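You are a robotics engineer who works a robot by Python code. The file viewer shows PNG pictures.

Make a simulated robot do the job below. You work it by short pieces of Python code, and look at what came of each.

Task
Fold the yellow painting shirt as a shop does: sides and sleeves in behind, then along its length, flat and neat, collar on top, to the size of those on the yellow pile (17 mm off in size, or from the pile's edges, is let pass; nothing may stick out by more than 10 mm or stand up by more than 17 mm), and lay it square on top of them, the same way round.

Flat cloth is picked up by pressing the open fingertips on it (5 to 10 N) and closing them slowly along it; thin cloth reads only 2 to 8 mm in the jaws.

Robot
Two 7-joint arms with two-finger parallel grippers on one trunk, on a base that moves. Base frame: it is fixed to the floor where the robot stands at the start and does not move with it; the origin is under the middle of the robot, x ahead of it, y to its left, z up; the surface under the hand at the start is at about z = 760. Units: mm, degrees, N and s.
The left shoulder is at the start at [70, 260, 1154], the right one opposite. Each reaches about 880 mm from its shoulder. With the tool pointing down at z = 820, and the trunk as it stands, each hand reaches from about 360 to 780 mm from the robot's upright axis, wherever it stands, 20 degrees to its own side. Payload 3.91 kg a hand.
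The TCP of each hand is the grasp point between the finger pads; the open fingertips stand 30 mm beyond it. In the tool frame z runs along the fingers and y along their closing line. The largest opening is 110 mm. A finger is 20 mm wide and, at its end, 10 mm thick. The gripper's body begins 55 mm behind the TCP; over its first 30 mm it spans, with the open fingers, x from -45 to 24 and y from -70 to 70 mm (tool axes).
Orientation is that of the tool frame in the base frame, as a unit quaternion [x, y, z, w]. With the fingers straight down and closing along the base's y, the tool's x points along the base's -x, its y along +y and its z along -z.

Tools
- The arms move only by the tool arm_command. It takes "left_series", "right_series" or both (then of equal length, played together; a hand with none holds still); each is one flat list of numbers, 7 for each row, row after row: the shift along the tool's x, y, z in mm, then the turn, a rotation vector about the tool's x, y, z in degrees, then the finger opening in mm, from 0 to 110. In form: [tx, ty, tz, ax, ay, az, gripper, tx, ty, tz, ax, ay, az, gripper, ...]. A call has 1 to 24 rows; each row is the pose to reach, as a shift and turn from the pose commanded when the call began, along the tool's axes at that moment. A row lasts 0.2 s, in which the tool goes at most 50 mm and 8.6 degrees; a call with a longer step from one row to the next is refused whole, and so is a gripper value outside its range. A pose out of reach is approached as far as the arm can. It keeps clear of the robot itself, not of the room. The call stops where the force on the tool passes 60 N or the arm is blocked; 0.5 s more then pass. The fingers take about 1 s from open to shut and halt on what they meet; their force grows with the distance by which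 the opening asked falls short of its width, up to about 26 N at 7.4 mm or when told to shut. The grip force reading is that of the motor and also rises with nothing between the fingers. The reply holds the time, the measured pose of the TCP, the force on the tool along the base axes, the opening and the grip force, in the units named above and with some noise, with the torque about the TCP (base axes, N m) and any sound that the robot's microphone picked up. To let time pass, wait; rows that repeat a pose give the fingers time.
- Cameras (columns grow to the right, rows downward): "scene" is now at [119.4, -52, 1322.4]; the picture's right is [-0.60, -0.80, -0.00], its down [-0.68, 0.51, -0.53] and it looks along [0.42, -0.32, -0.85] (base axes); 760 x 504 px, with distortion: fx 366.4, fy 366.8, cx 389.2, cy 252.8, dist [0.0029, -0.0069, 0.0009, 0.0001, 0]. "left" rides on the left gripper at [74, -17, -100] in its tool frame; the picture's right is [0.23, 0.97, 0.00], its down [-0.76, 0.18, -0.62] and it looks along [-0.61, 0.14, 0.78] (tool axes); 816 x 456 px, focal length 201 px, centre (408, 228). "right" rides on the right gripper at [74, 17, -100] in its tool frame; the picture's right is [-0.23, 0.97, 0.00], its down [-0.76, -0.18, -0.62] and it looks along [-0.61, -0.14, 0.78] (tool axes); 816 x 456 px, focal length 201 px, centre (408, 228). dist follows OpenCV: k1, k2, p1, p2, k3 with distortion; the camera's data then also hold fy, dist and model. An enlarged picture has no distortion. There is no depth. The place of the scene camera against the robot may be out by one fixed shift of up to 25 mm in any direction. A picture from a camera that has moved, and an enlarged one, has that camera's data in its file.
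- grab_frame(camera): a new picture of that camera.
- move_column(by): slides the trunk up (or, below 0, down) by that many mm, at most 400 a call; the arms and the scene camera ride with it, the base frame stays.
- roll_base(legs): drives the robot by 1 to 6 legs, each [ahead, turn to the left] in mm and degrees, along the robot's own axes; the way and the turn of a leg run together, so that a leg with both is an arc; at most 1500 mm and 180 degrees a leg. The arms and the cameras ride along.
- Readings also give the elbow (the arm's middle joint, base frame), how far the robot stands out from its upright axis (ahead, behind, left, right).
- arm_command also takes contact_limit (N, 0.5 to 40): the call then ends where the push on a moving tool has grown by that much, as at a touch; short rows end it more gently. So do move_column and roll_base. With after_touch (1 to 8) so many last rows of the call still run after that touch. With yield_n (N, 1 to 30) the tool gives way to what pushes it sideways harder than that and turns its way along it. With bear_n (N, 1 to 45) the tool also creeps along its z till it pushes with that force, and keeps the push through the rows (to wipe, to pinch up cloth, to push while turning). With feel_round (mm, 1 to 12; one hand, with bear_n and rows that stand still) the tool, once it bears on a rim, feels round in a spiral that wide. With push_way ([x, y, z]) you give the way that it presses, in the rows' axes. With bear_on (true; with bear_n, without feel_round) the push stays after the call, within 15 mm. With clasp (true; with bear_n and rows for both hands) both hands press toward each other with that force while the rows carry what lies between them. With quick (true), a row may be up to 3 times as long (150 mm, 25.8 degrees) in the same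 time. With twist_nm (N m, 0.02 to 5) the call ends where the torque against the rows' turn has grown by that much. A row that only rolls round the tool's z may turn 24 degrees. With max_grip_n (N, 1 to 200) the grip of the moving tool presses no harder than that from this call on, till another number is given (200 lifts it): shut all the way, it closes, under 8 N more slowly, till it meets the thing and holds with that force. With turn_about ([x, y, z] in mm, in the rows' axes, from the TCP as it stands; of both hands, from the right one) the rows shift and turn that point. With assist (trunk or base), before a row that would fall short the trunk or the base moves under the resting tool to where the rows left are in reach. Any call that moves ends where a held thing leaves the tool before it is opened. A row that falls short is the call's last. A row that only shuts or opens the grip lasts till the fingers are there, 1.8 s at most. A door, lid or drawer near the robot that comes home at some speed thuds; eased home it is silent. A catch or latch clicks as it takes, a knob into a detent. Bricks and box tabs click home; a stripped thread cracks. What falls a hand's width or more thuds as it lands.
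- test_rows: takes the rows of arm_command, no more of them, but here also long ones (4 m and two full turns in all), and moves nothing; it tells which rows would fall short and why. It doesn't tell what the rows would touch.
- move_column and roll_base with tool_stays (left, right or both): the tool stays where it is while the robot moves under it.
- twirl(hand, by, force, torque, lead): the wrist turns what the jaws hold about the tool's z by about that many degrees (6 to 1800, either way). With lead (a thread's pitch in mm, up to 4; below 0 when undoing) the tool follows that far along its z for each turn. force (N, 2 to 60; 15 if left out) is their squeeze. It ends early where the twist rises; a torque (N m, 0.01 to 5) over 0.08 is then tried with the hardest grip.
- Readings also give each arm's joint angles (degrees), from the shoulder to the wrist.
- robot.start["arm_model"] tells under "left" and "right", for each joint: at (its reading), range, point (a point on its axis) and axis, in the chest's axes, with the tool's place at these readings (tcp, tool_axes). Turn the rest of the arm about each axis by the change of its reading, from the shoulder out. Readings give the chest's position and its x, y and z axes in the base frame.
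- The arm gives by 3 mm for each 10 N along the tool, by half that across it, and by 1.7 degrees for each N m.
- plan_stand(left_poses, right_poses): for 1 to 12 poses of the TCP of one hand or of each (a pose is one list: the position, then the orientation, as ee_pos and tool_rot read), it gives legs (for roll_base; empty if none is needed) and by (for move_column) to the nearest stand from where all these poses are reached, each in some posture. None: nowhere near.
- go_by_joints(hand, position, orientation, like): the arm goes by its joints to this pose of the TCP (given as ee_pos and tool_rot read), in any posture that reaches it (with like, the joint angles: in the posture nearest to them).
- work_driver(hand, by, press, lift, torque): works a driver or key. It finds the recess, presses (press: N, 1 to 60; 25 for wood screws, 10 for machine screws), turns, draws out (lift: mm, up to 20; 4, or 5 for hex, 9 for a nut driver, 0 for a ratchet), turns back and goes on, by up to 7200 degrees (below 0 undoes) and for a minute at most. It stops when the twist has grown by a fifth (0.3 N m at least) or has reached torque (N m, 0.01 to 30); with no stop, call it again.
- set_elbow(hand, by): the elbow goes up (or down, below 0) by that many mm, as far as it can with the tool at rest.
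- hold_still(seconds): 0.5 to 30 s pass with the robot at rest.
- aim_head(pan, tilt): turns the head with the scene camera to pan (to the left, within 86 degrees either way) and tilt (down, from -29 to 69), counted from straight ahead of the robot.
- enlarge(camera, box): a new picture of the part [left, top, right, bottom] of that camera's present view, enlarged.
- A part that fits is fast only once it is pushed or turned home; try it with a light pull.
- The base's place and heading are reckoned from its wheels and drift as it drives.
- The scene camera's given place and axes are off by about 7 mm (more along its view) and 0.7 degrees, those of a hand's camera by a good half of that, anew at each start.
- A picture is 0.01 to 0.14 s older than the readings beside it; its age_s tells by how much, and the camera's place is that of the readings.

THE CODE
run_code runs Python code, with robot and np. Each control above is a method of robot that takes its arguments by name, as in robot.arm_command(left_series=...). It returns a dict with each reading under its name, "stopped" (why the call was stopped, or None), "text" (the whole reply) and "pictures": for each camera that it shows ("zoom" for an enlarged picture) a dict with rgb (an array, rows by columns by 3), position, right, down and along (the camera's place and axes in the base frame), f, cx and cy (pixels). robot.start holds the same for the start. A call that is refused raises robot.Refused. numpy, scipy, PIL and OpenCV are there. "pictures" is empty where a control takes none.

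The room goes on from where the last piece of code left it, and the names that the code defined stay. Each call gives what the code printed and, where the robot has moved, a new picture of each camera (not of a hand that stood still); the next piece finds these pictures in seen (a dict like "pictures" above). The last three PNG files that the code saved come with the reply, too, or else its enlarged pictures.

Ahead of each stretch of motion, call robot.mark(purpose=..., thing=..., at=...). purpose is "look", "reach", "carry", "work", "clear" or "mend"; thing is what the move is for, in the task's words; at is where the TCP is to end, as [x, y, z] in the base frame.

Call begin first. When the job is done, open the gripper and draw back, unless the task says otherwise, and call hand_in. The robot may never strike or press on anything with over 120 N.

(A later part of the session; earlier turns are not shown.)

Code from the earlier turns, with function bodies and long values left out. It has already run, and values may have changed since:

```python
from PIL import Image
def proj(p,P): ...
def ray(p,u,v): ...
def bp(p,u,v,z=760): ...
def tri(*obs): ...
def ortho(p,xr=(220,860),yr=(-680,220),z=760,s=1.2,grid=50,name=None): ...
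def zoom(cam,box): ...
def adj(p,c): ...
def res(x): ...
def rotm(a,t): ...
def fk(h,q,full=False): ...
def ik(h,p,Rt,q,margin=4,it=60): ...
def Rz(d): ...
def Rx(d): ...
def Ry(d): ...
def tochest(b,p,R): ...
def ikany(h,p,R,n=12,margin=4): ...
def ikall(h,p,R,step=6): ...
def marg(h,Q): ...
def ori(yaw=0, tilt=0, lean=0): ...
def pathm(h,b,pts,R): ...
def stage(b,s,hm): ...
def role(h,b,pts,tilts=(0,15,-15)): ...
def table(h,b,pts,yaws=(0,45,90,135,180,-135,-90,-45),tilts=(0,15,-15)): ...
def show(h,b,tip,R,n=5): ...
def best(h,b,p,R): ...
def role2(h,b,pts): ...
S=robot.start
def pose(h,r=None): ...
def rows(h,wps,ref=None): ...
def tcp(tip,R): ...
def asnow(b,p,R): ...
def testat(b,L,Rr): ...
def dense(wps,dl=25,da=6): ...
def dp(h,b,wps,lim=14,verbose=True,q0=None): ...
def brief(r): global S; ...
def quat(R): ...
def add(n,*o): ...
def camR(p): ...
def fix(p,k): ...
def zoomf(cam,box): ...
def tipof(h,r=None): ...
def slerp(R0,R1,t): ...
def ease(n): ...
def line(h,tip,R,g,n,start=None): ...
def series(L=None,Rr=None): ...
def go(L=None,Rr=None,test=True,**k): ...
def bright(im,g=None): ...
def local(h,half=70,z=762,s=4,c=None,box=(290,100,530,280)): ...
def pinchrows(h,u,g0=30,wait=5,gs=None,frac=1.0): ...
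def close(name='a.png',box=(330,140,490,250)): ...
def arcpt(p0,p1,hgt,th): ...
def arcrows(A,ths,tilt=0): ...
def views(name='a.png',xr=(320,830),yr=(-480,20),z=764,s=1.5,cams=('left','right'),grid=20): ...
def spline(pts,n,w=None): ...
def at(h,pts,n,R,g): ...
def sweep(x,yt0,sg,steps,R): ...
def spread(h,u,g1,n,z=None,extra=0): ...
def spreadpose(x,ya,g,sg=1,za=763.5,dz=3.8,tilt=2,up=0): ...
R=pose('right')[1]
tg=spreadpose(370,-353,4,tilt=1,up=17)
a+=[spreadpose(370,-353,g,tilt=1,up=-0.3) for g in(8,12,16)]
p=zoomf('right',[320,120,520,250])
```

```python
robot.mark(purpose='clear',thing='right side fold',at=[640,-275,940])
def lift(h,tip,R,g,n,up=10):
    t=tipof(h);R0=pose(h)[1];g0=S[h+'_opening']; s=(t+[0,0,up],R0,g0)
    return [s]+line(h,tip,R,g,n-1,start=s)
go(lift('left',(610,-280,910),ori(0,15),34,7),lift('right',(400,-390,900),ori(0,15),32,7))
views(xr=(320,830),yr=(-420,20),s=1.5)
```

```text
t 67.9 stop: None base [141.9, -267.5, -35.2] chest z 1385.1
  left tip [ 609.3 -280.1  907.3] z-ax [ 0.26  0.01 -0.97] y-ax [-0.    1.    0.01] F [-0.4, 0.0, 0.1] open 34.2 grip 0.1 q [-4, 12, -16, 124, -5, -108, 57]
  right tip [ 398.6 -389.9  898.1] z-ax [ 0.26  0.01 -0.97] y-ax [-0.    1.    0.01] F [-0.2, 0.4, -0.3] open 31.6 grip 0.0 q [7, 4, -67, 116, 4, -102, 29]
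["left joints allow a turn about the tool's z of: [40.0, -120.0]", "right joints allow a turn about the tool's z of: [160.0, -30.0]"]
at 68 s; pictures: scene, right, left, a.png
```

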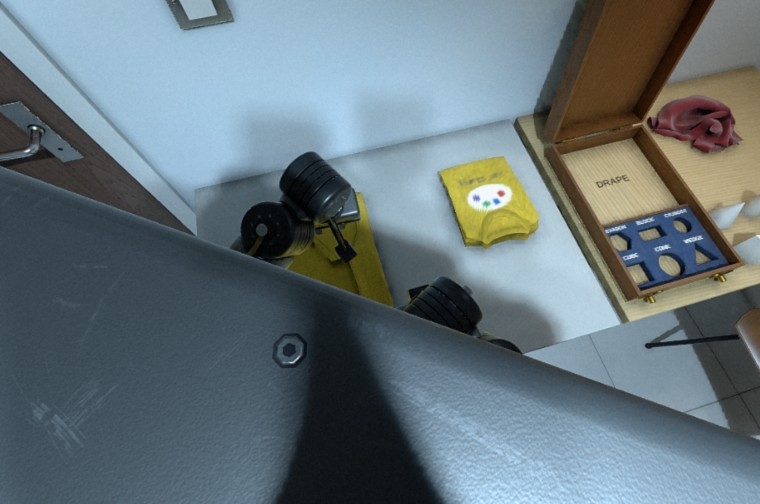

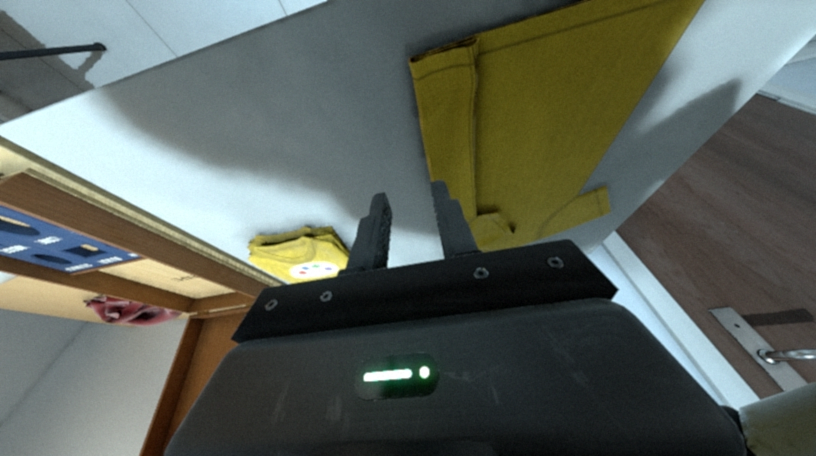

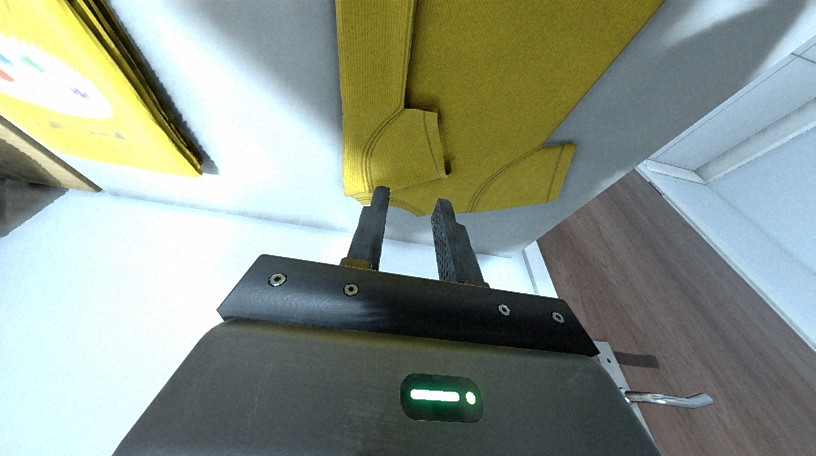

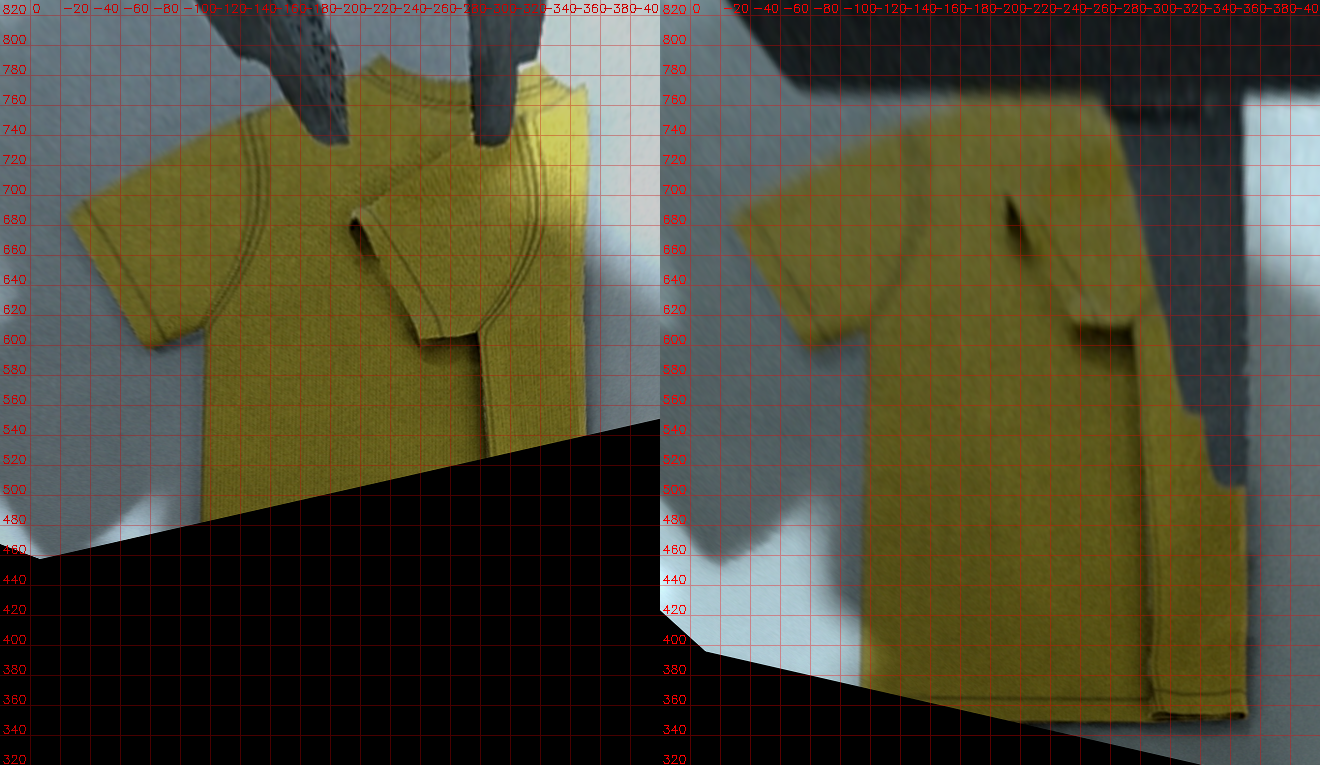

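```python
for hd in (31,35):
    b=(141.9,-267.5,hd,1385)
    print(b);dp('right',b,[((680,-62,890),ori(0,15)),((680,-62,762),ori()),((680,-190,850),ori(0,8)),((680,-285,772),ori(0,3)),((672,-245,765),ori(0,2,-9)),((672,-300,765),ori(0,2,-2))])
    dp('left',b,[((366,-137,880),ori(0,15)),((366,-137,762),ori()),((366,-190,792),ori(0,3)),((366,-215,772),ori(0,1)),((370,-205,765),ori(0,1,-11)),((370,-237,765),ori(0,1,-3))])
B2=(141.9,-267.5,34,1385)
R=ori(0,15)
pl,Rl=asnow(B2,tcp((366,-137,890),R),R); pr,Rr_=asnow(B2,tcp((678,-62,900),R),R)
tl=pl+30*Rl[:,2]; tr=pr+30*Rr_[:,2]; print(tl,tr)
n=13
a=line('left',tl,Rl,32,n); c=line('right',tr,Rr_,34,n)
print([int(np.linalg.norm(x[0]-y[0])) for x,y in zip(a,c)])
print(robot.test_rows(**series(a,c))['text'])
```

```text
(141.9, -267.5, 31, 1385)
  margin 15.7
     [680 -62 890] [26, -1, -33, 82, -1, -97, 63] [ 487. -338. 1057.]
     [680. -62. 783.] [30, -6, -19, 53, -19, -81, 69] [ 494. -305. 1074.]
     [ 680. -153.  825.] [16, 0, -17, 83, 5, -95, 43] [ 444. -379. 1029.]
     [ 680. -266.  788.] [6, 2, 1, 89, -9, -91, 39] [ 401. -430. 1012.]
     [ 672. -300.  765.] [4, 3, 4, 87, -10, -90, 37] [ 395. -444. 1010.]
  margin 14.9
     [ 366 -137  880] [4, 11, -66, 120, -5, -99, 41] [  75.   50. 1010.]
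     [ 366. -137.  809.] [-3, 5, -52, 105, -18, -95, 39] [  67.   -2. 1005.]
     [ 366. -172.  782.] [-1, -1, -52, 95, -32, -94, 53] [  94.  -27. 1007.]
     [ 366. -215.  772.] [2, -4, -57, 88, -38, -92, 65] [ 121.  -40. 1010.]
     [ 370. -237.  765.] [5, -7, -58, 82, -52, -87, 79] [ 144.  -45. 1015.]
(141.9, -267.5, 35, 1385)
  margin 14.6
     [680 -62 890] [24, 2, -30, 86, 0, -99, 63] [ 492. -339. 1049.]
     [680. -62. 783.] [25, -6, -16, 60, 7, -84, 45] [ 473. -296. 1057.]
     [ 680. -153.  825.] [13, 1, -7, 87, -15, -96, 57] [ 444. -375. 1023.]
     [ 680. -266.  788.] [3, 2, 10, 92, -22, -92, 47] [ 401. -423. 1009.]
     [ 672. -300.  765.] [2, 3, 12, 90, -24, -91, 47] [ 396. -437. 1008.]
  margin 15.1
     [ 366 -137  880] [4, 9, -66, 118, -5, -99, 37] [  63.   33. 1008.]
     [ 366. -137.  809.] [-2, 2, -53, 103, -21, -95, 39] [  61.  -17. 1006.]
     [ 366. -172.  782.] [0, -3, -53, 92, -37, -93, 55] [  92.  -37. 1008.]
     [ 366. -215.  772.] [3, -6, -59, 85, -43, -91, 67] [ 119.  -48. 1013.]
     [ 370. -237.  765.] [5, -8, -60, 81, -46, -87, 71] [ 131.  -53. 1016.]
[ 342.07422105 -428.65297549  890.1       ] [ 522.97951905 -693.68556434  900.1       ]
[225, 210, 196, 184, 179, 183, 194, 213, 236, 260, 284, 304, 321]
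every row is in reach
at 68 s; pictures: scene
```

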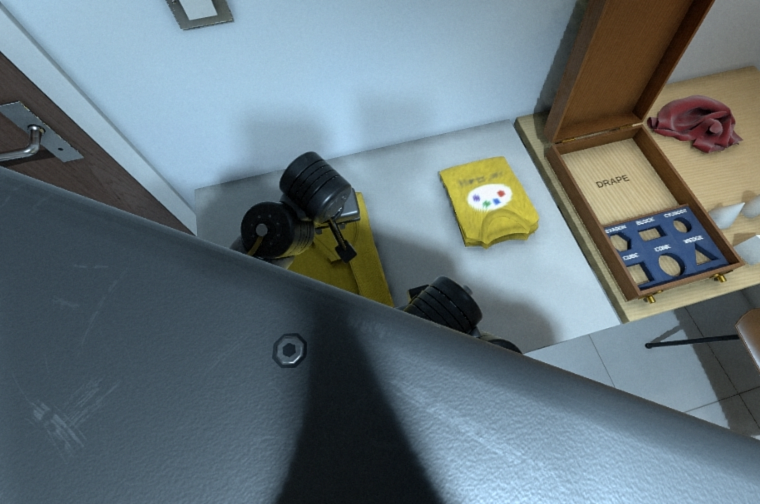

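```python
robot.mark(purpose='reach',thing='yellow painting shirt, left sleeve and hem corner',at=[678,-62,930])
a=[(tipof('left'),pose('left')[1],34)]*2+line('left',tl,Rl,32,11); c=line('right',tr,Rr_,34,11); c+=[c[-1]]*2
if go(a,c): brief(robot.roll_base(legs=[[0,69.2]]))
views(xr=(320,830),yr=(-420,20),s=1.5)
```

```text
t 71.1 stop: None base [141.9, -267.5, -35.2] chest z 1385.1
  left tip [ 341.5 -428.4  890.9] z-ax [ 0.09 -0.24 -0.97] y-ax [ 0.93  0.35 -0.  ] F [-0.5, 0.3, 0.0] open 31.2 grip 0.0 q [-4, 4, -52, 120, -28, -102, 44]
  right tip [ 521.7 -694.7  899.8] z-ax [ 0.1  -0.24 -0.97] y-ax [0.94 0.35 0.  ] F [-0.1, 0.3, 0.1] open 34.6 grip 0.0 q [26, 3, -39, 86, 22, -101, 49]
["left joints allow a turn about the tool's z of: [30.0, -140.0]", "right joints allow a turn about the tool's z of: [160.0, -290.0]"]
t 74.6 stop: None base [139.1, -263.0, 32.5] chest z 1385.1
  left tip [ 367.4 -140.5  890.7] z-ax [ 0.26 -0.01 -0.97] y-ax [ 0.02  1.   -0.  ] F [0.0, -0.2, -0.4] open 31.2 grip 0.0 q [-4, 4, -52, 120, -28, -102, 44]
  right tip [681.4 -73.9 899.4] z-ax [ 0.26 -0.01 -0.97] y-ax [0.03 1.   0.  ] F [-0.5, -0.1, 0.4] open 34.6 grip 0.1 q [26, 3, -39, 86, 22, -101, 49]
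at 75 s; pictures: scene, right, left, a.png
```

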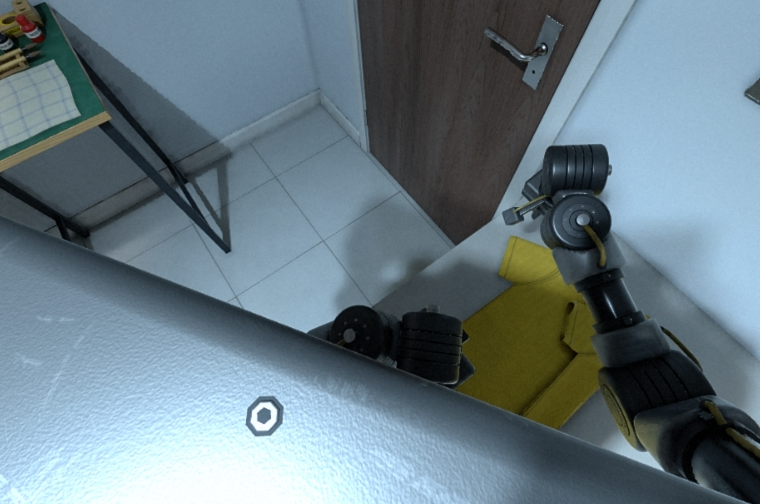

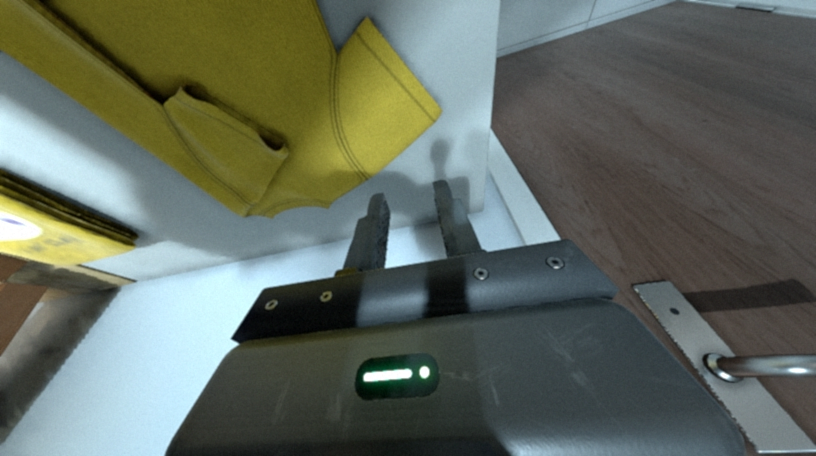

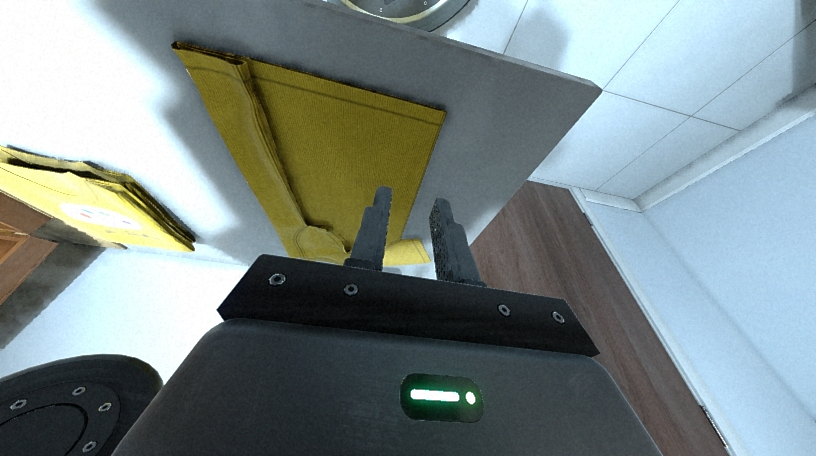

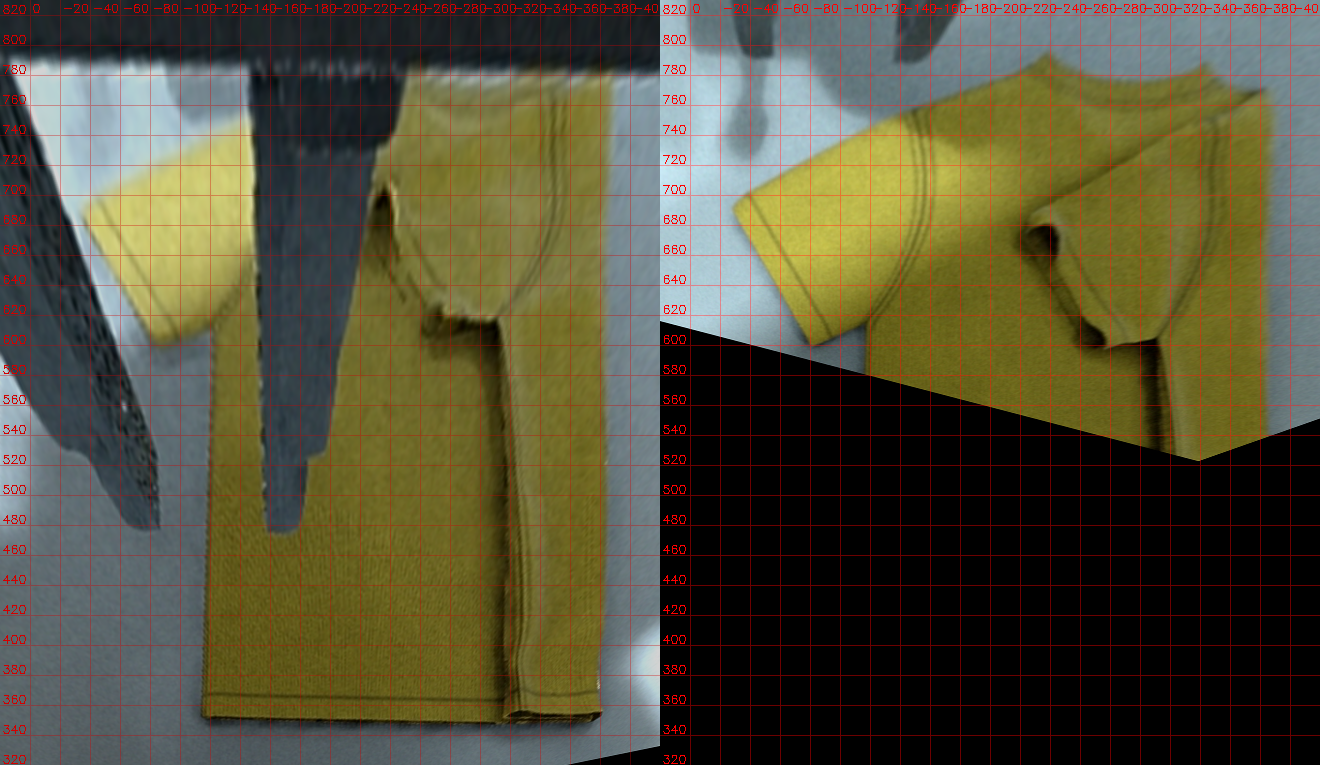

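```python
q1=zoomf('left',[150,25,350,140]); q2=zoomf('right',[130,60,320,225]); q3=zoomf('scene',[480,270,620,430])
pl_=fix(seen['left'],'left'); pr_=fix(seen['right'],'right')
print(bp(pl_,447,112,763),bp(pr_,441,111,763),bp(pr_,368,16,763),bp(pr_,337,57,763))
```

```text
[ 353.13434578 -113.07924315  763.        ] [692.11220878 -28.83234769 763.        ] [599.83167049 -79.6596829  763.        ] [ 617.24894938 -118.25638548  763.        ]
at 75 s; pictures: 148_zoom.png, 149_zoom.png, 150_zoom.png
```

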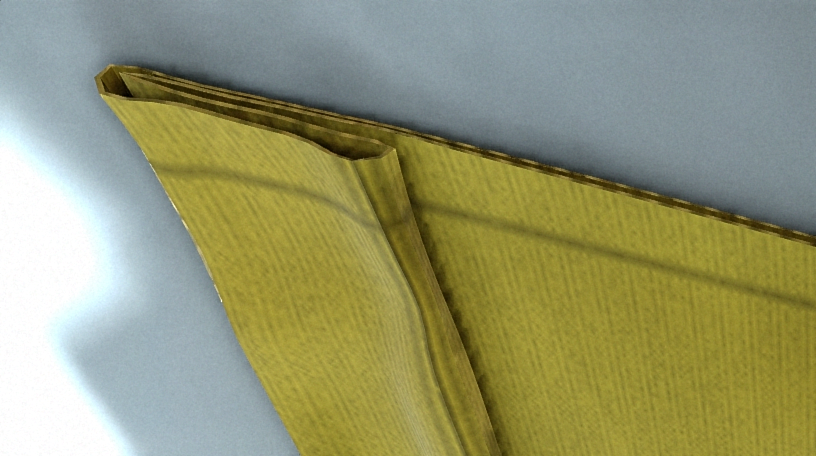

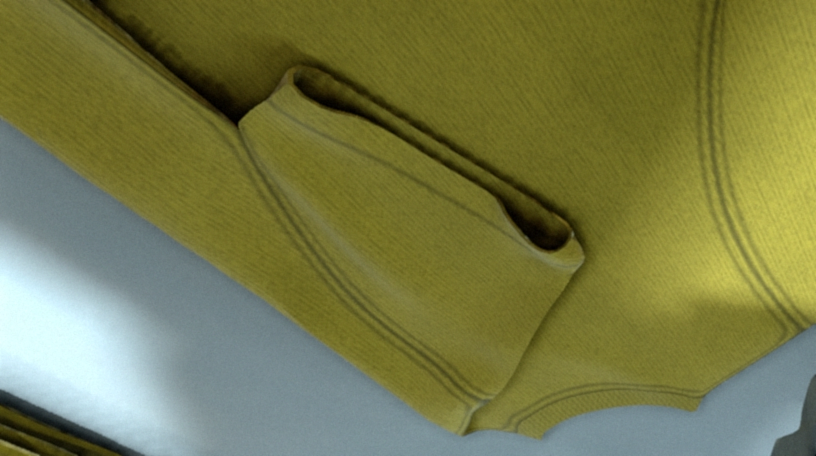

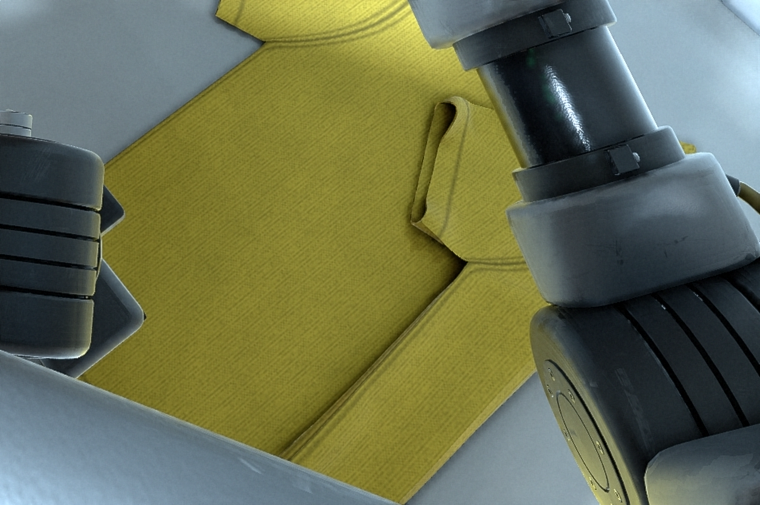

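```python
robot.mark(purpose='reach',thing='yellow painting shirt, left sleeve and hem corner',at=[684,-65,794])
go(line('left',(366,-135,775),ori(),30,7),line('right',(684,-65,775),ori(),34,7))
Image.fromarray(np.hstack([local('left',z=763)[:560,:560],local('right',z=763)[:560,:560]])).save('a.png')
views('b.png',xr=(320,830),yr=(-420,20),s=1.5)
```

```text
t 76.7 stop: None base [139.1, -263.0, 32.4] chest z 1385.1
  left tip [ 365.9 -135.4  775.5] z-ax [-0. -0. -1.] y-ax [ 0.  1. -0.] F [-0.1, -0.2, 0.0] open 31.2 grip 0.0 q [-2, -1, -47, 94, -25, -94, 39]
  right tip [683.6 -64.4 775.5] z-ax [ 0.  0. -1.] y-ax [0. 1. 0.] F [0.1, -0.1, 0.0] open 34.6 grip 0.1 q [28, -9, -13, 52, 13, -81, 36]
["left joints allow a turn about the tool's z of: [120.0, -210.0]", "right joints allow a turn about the tool's z of: [30.0, -360.0]"]
at 77 s; pictures: scene, right, left, a.png, b.png
```

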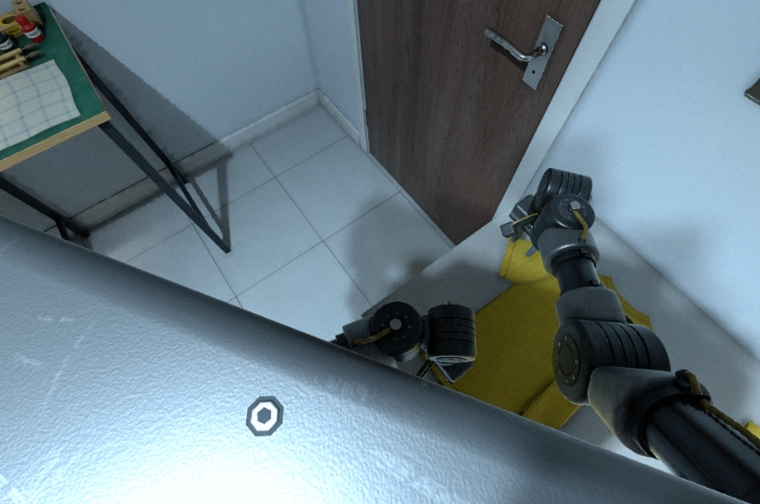

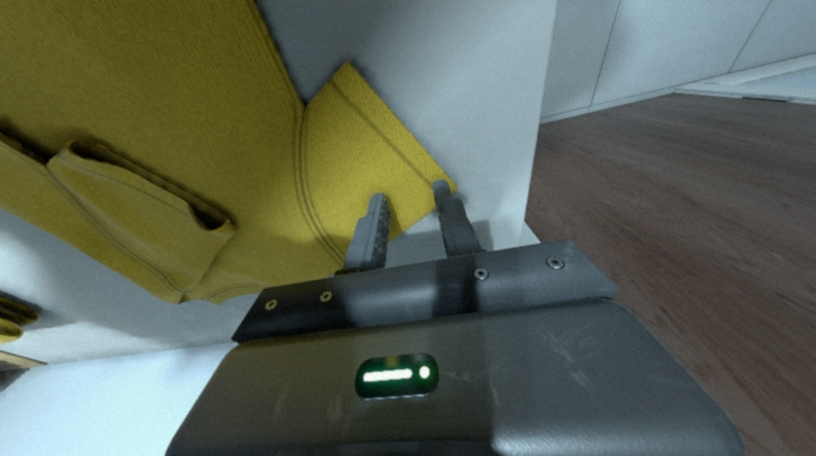

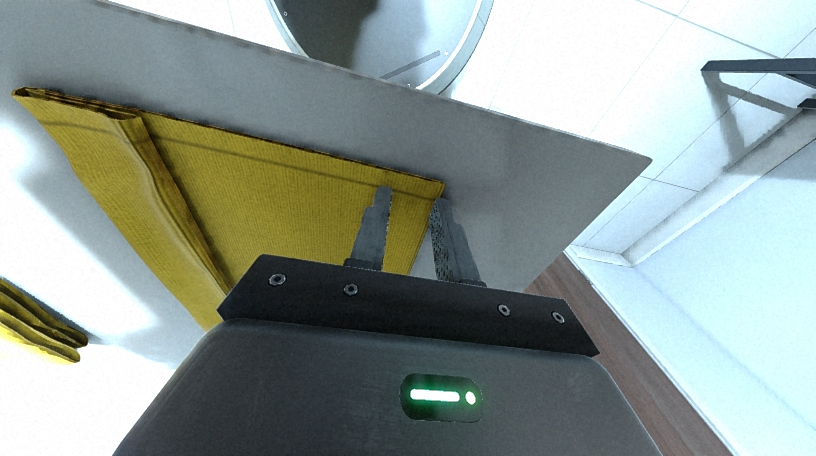

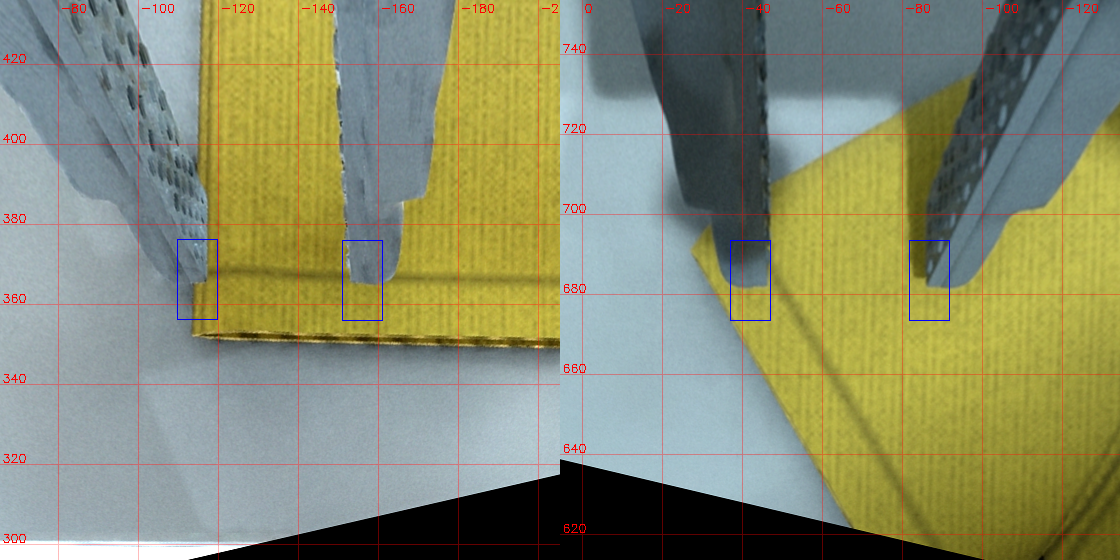

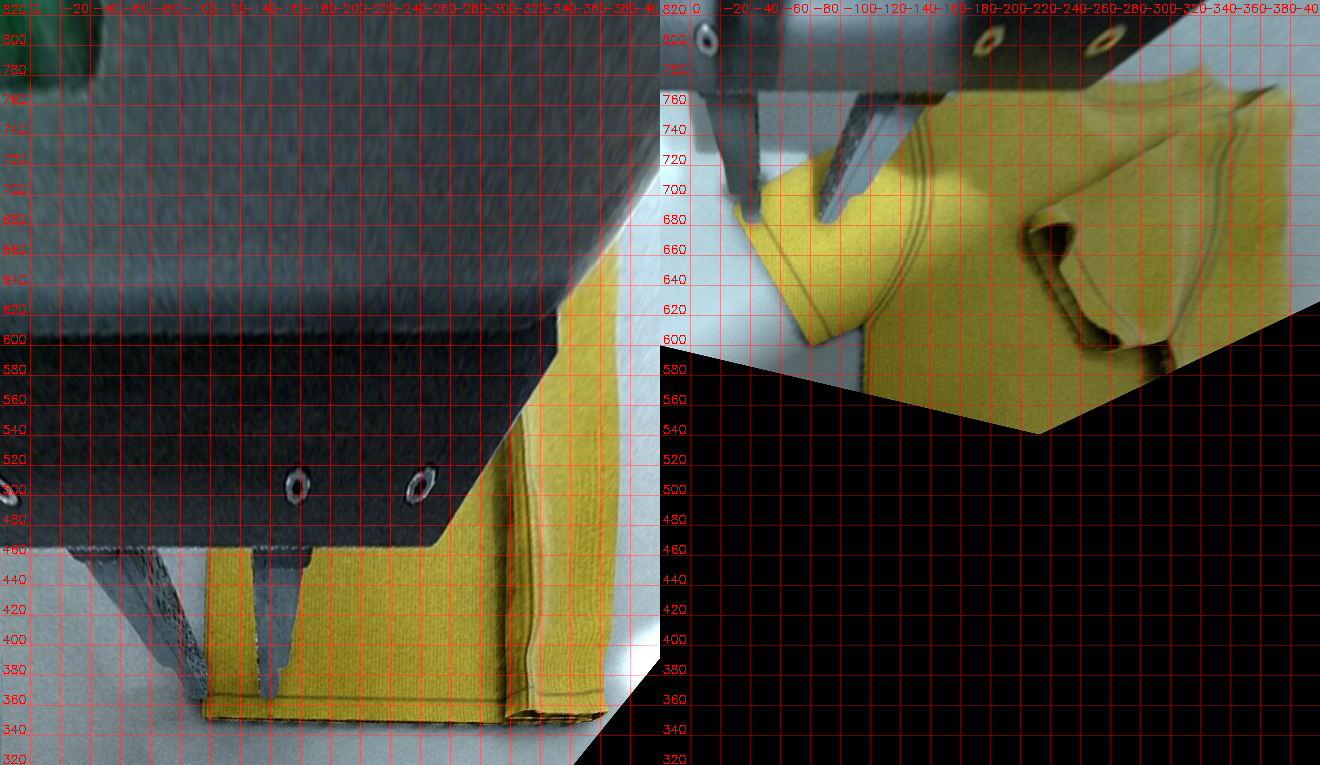

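```python
go(line('left',(365,-137,764.3),ori(),31,2),line('right',(684.5,-65,764.3),ori(),34.6,2))
robot.mark(purpose='work',thing='pinch the left sleeve and hem corner',at=[684,-80,792])
def pinchrows(h,u,wait=4,n=8,frac=1.0,gend=5):
    t=tipof(h);R=pose(h)[1];u=np.array(u,float);g0=S[h+'_opening']
    gs=list(np.linspace(g0,gend+1.5,n)[1:])+[0,0,0]
    sh=[min((g0-gend)/2,(g0-g)/2+1.0)*frac for g in gs]
    return [(t,R,g0)]*wait+[(t+u*s_,R,float(g)) for g,s_ in zip(gs,sh)]
go(pinchrows('left',(0,-1,0),n=7,frac=1.1),pinchrows('right',(0,-1,0),n=7,frac=1.1),test=False,bear_n=7); close()
```

```text
t 77.5 stop: None base [139.1, -263.0, 32.4] chest z 1385.1
  left tip [ 364.8 -136.   763.4] z-ax [ 0.  0. -1.] y-ax [0. 1. 0.] F [0.0, 0.2, 1.0] open 31.2 grip 0.0 q [-1, 0, -49, 92, -24, -92, 41]
  right tip [685.4 -65.2 763.8] z-ax [ 0.  0. -1.] y-ax [0. 1. 0.] F [-0.2, 0.1, 0.6] open 34.6 grip 0.2 q [29, -10, -12, 48, 12, -78, 36]
["left joints allow a turn about the tool's z of: [260.0, -210.0]", "right joints allow a turn about the tool's z of: [30.0, -360.0]"]
t 80.6 stop: None base [139.1, -263.0, 32.4] chest z 1385.2
  left tip [ 365.1 -150.6  762.5] z-ax [ 0.01  0.   -1.  ] y-ax [0. 1. 0.] F [-1.2, 1.6, 8.9] open 4.0 grip 26.0 q [0, 0, -52, 91, -23, -91, 43]
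  right tip [684.7 -80.7 762.7] z-ax [ 0.    0.01 -1.  ] y-ax [-0.    1.    0.01] F [0.1, 1.9, 6.3] open 3.6 grip 26.3 q [27, -8, -11, 52, 12, -80, 35]
["left joints allow a turn about the tool's z of: [270.0, -210.0]", "right joints allow a turn about the tool's z of: [30.0, -360.0]"]
at 81 s; pictures: scene, right, left, a.png
```

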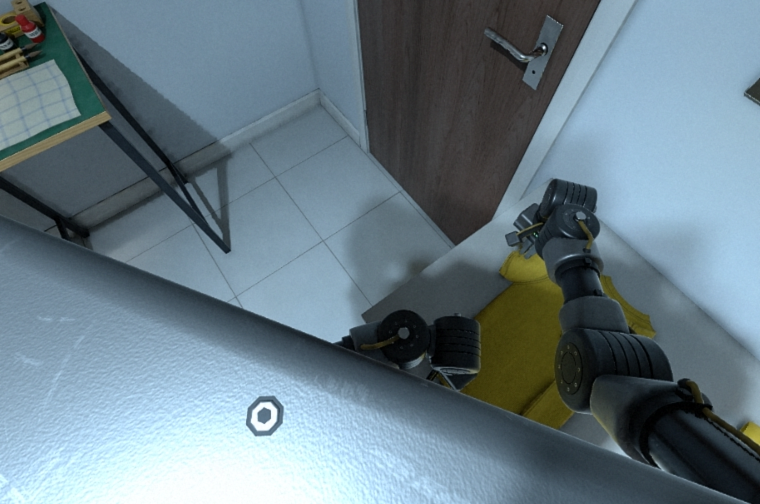

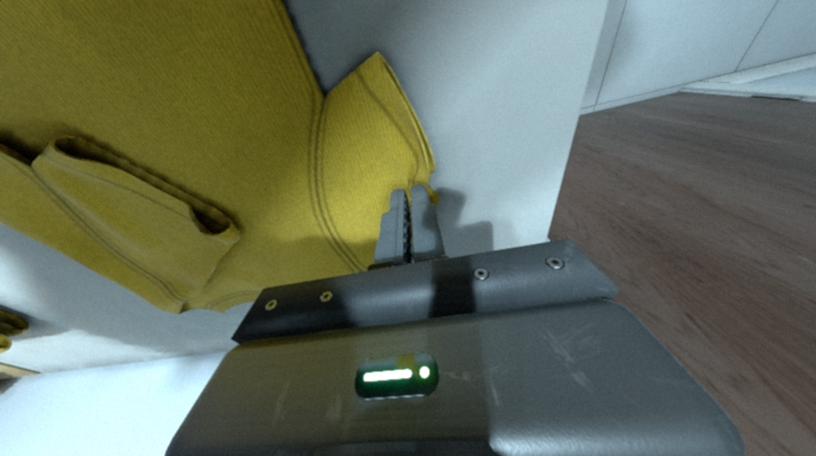

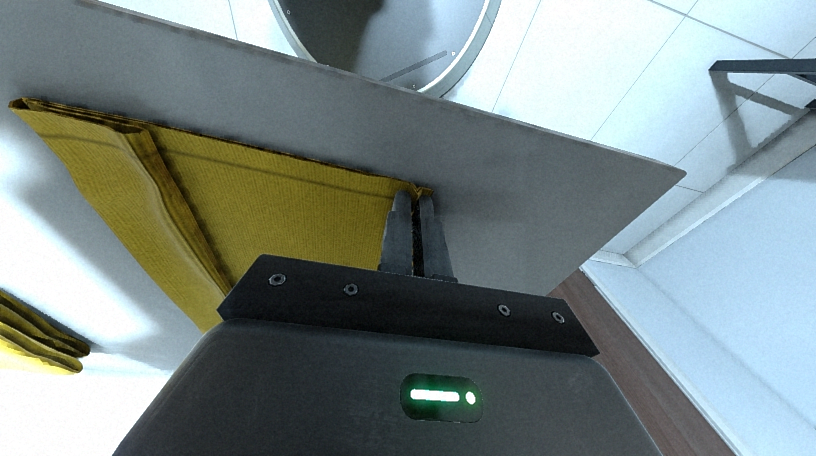

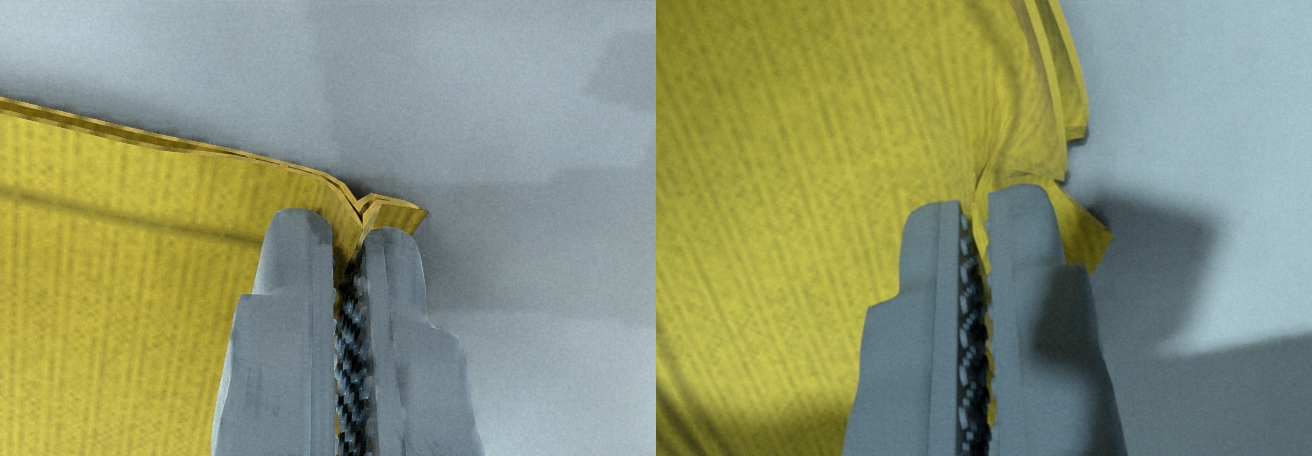

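```python
robot.mark(purpose='work',thing='fold the left side and sleeve in',at=[682,-305,812])
n=15
c=[(p,ori(0,6*np.sin(np.pi*(k+1)/(n+2))),0) for k,p in enumerate(spline([(684.7,-80.7,763),(684.5,-97,789),(684,-135,830),(683.5,-190,855),(683,-240,840),(682.5,-275,812),(682,-292,790)],n))]
a=[(p,ori(0,2*np.sin(np.pi*(k+1)/(n+2))),0) for k,p in enumerate(spline([(365,-150.6,763),(365,-158,774),(365,-172,788),(365,-191,796),(365,-208,792),(365,-219,784),(365,-225,777)],n))]
go(a,c)
p=zoomf('right',[200,0,620,260]); Image.fromarray(bright(ortho(p,xr=(560,830),yr=(-420,-140),z=768,s=2.8,grid=20))).save('a.png')
p=zoomf('left',[90,70,500,260]); Image.fromarray(bright(ortho(p,xr=(320,480),yr=(-420,-140),z=767,s=3.6,grid=20))).save('b.png')
p=zoomf('scene',[440,230,700,440]); Image.fromarray(bright(ortho(p,xr=(320,830),yr=(-440,-120),z=768,s=1.6,grid=20))).save('c.png')
```

```text
t 84.0 stop: None base [139.1, -263.0, 32.4] chest z 1385.1
  left tip [ 365.3 -225.3  774.2] z-ax [ 0.01  0.   -1.  ] y-ax [-0.  1.  0.] F [-0.3, 0.0, 0.1] open 4.0 grip 25.4 q [2, -5, -64, 87, -20, -92, 51]
  right tip [ 681.4 -293.   788.2] z-ax [ 0.03 -0.01 -1.  ] y-ax [ 0.    1.   -0.01] F [0.0, 0.3, 0.1] open 3.6 grip 26.1 q [4, 2, 2, 91, 14, -94, 17]
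["left joints allow a turn about the tool's z of: [60.0, -140.0]", "right joints allow a turn about the tool's z of: [210.0, -260.0]"]
at 85 s; pictures: scene, right, left, a.png, b.png, c.png
```

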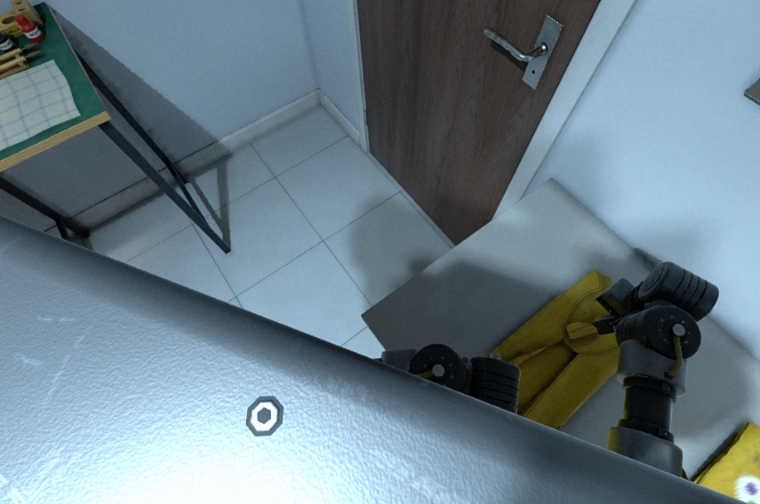

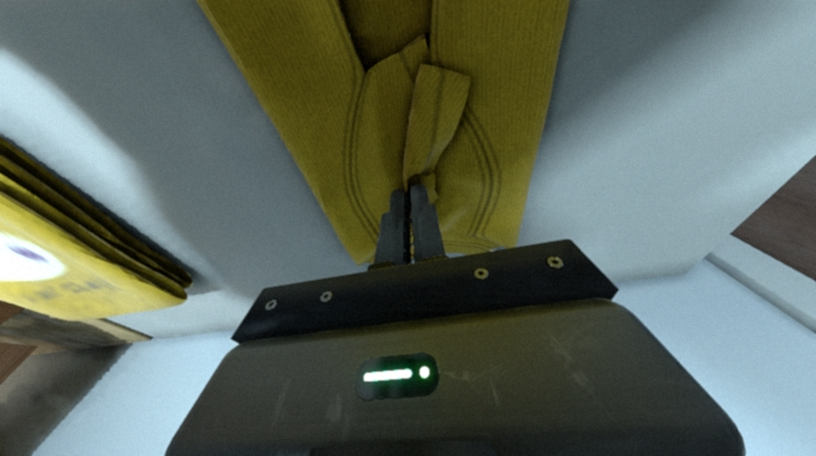

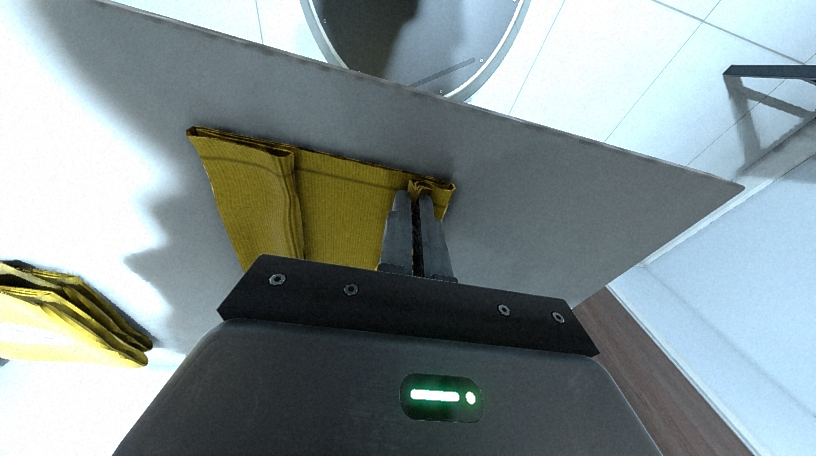

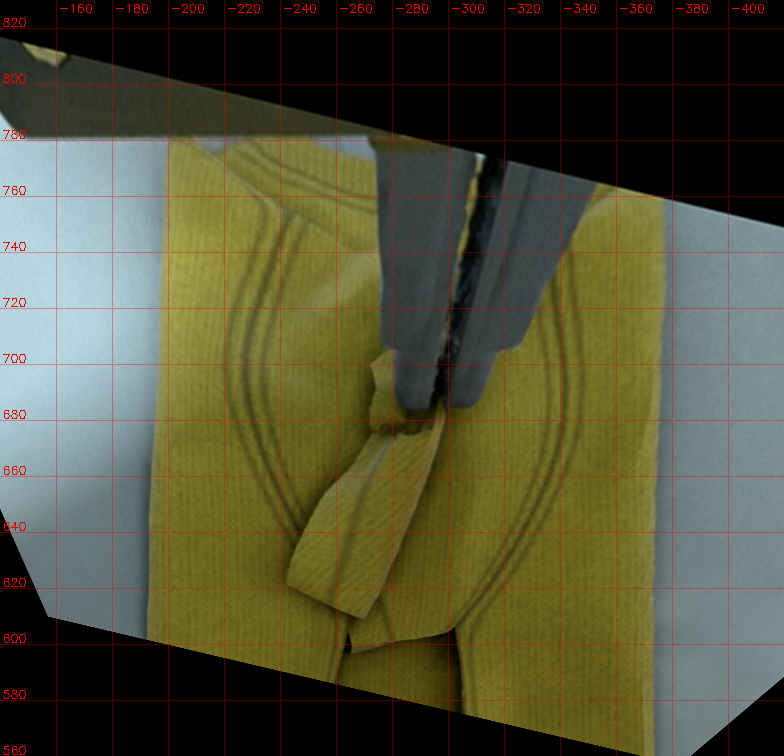

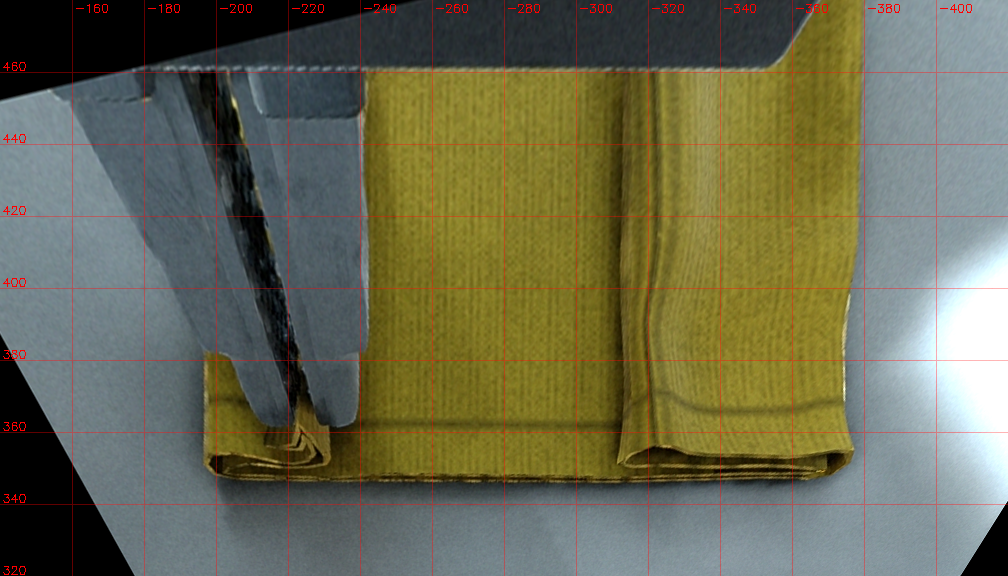

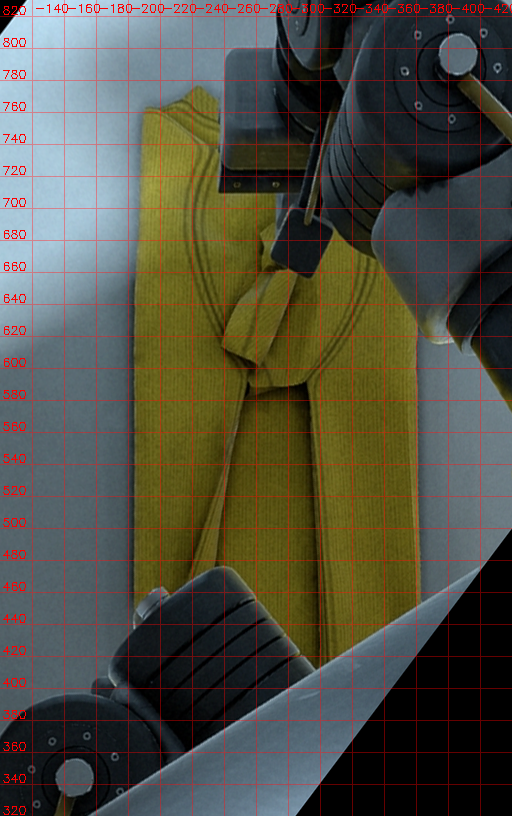

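```python
robot.mark(purpose='work',thing='smooth out the turned-back left cuff and hem edge',at=[675,-258,830])
R1=ori(0,1);R2=ori(0,2)
a=[((365,-225.3,774.5),R1,9),((365,-226,775),R1,14),((365,-225,782),R1,14),((367,-219,789),ori(0,1,-5),10),((370,-213,790),ori(0,1,-10),4)]
c=[((681.5,-294,784),R2,9),((681.5,-295,784),R2,16),((681,-293,797),R2,16),((678,-278,806),ori(0,2,-4),15),((675,-260,805),ori(0,2,-8),14)]
go(a,c)
p=zoomf('right',[250,30,530,240]); Image.fromarray(bright(p['rgb'])).save('c.png'); Image.fromarray(bright(ortho(p,xr=(570,760),yr=(-390,-180),z=776,s=3.8,grid=20))).save('a.png')
p=zoomf('left',[330,130,500,240]); Image.fromarray(bright(ortho(p,xr=(330,440),yr=(-300,-170),z=769,s=5,grid=10))).save('b.png')
```

```text
t 86.5 stop: None base [139.1, -263.0, 32.4] chest z 1385.1
  left tip [ 370.1 -212.8  789.8] z-ax [ 0.01 -0.17 -0.99] y-ax [ 0.    0.99 -0.17] F [0.1, -0.3, -0.6] open 4.8 grip 2.2 q [-7, -7, -45, 94, -25, -91, 37]
  right tip [ 675.8 -260.3  804.5] z-ax [ 0.04 -0.14 -0.99] y-ax [ 0.    0.99 -0.14] F [-0.1, -0.1, -0.2] open 12.4 grip 0.1 q [9, 8, -15, 89, 16, -100, 30]
["left joints allow a turn about the tool's z of: [10.0, -140.0]", "right joints allow a turn about the tool's z of: [180.0, -270.0]"]
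at 87 s; pictures: scene, right, left, c.png, a.png, b.png
```

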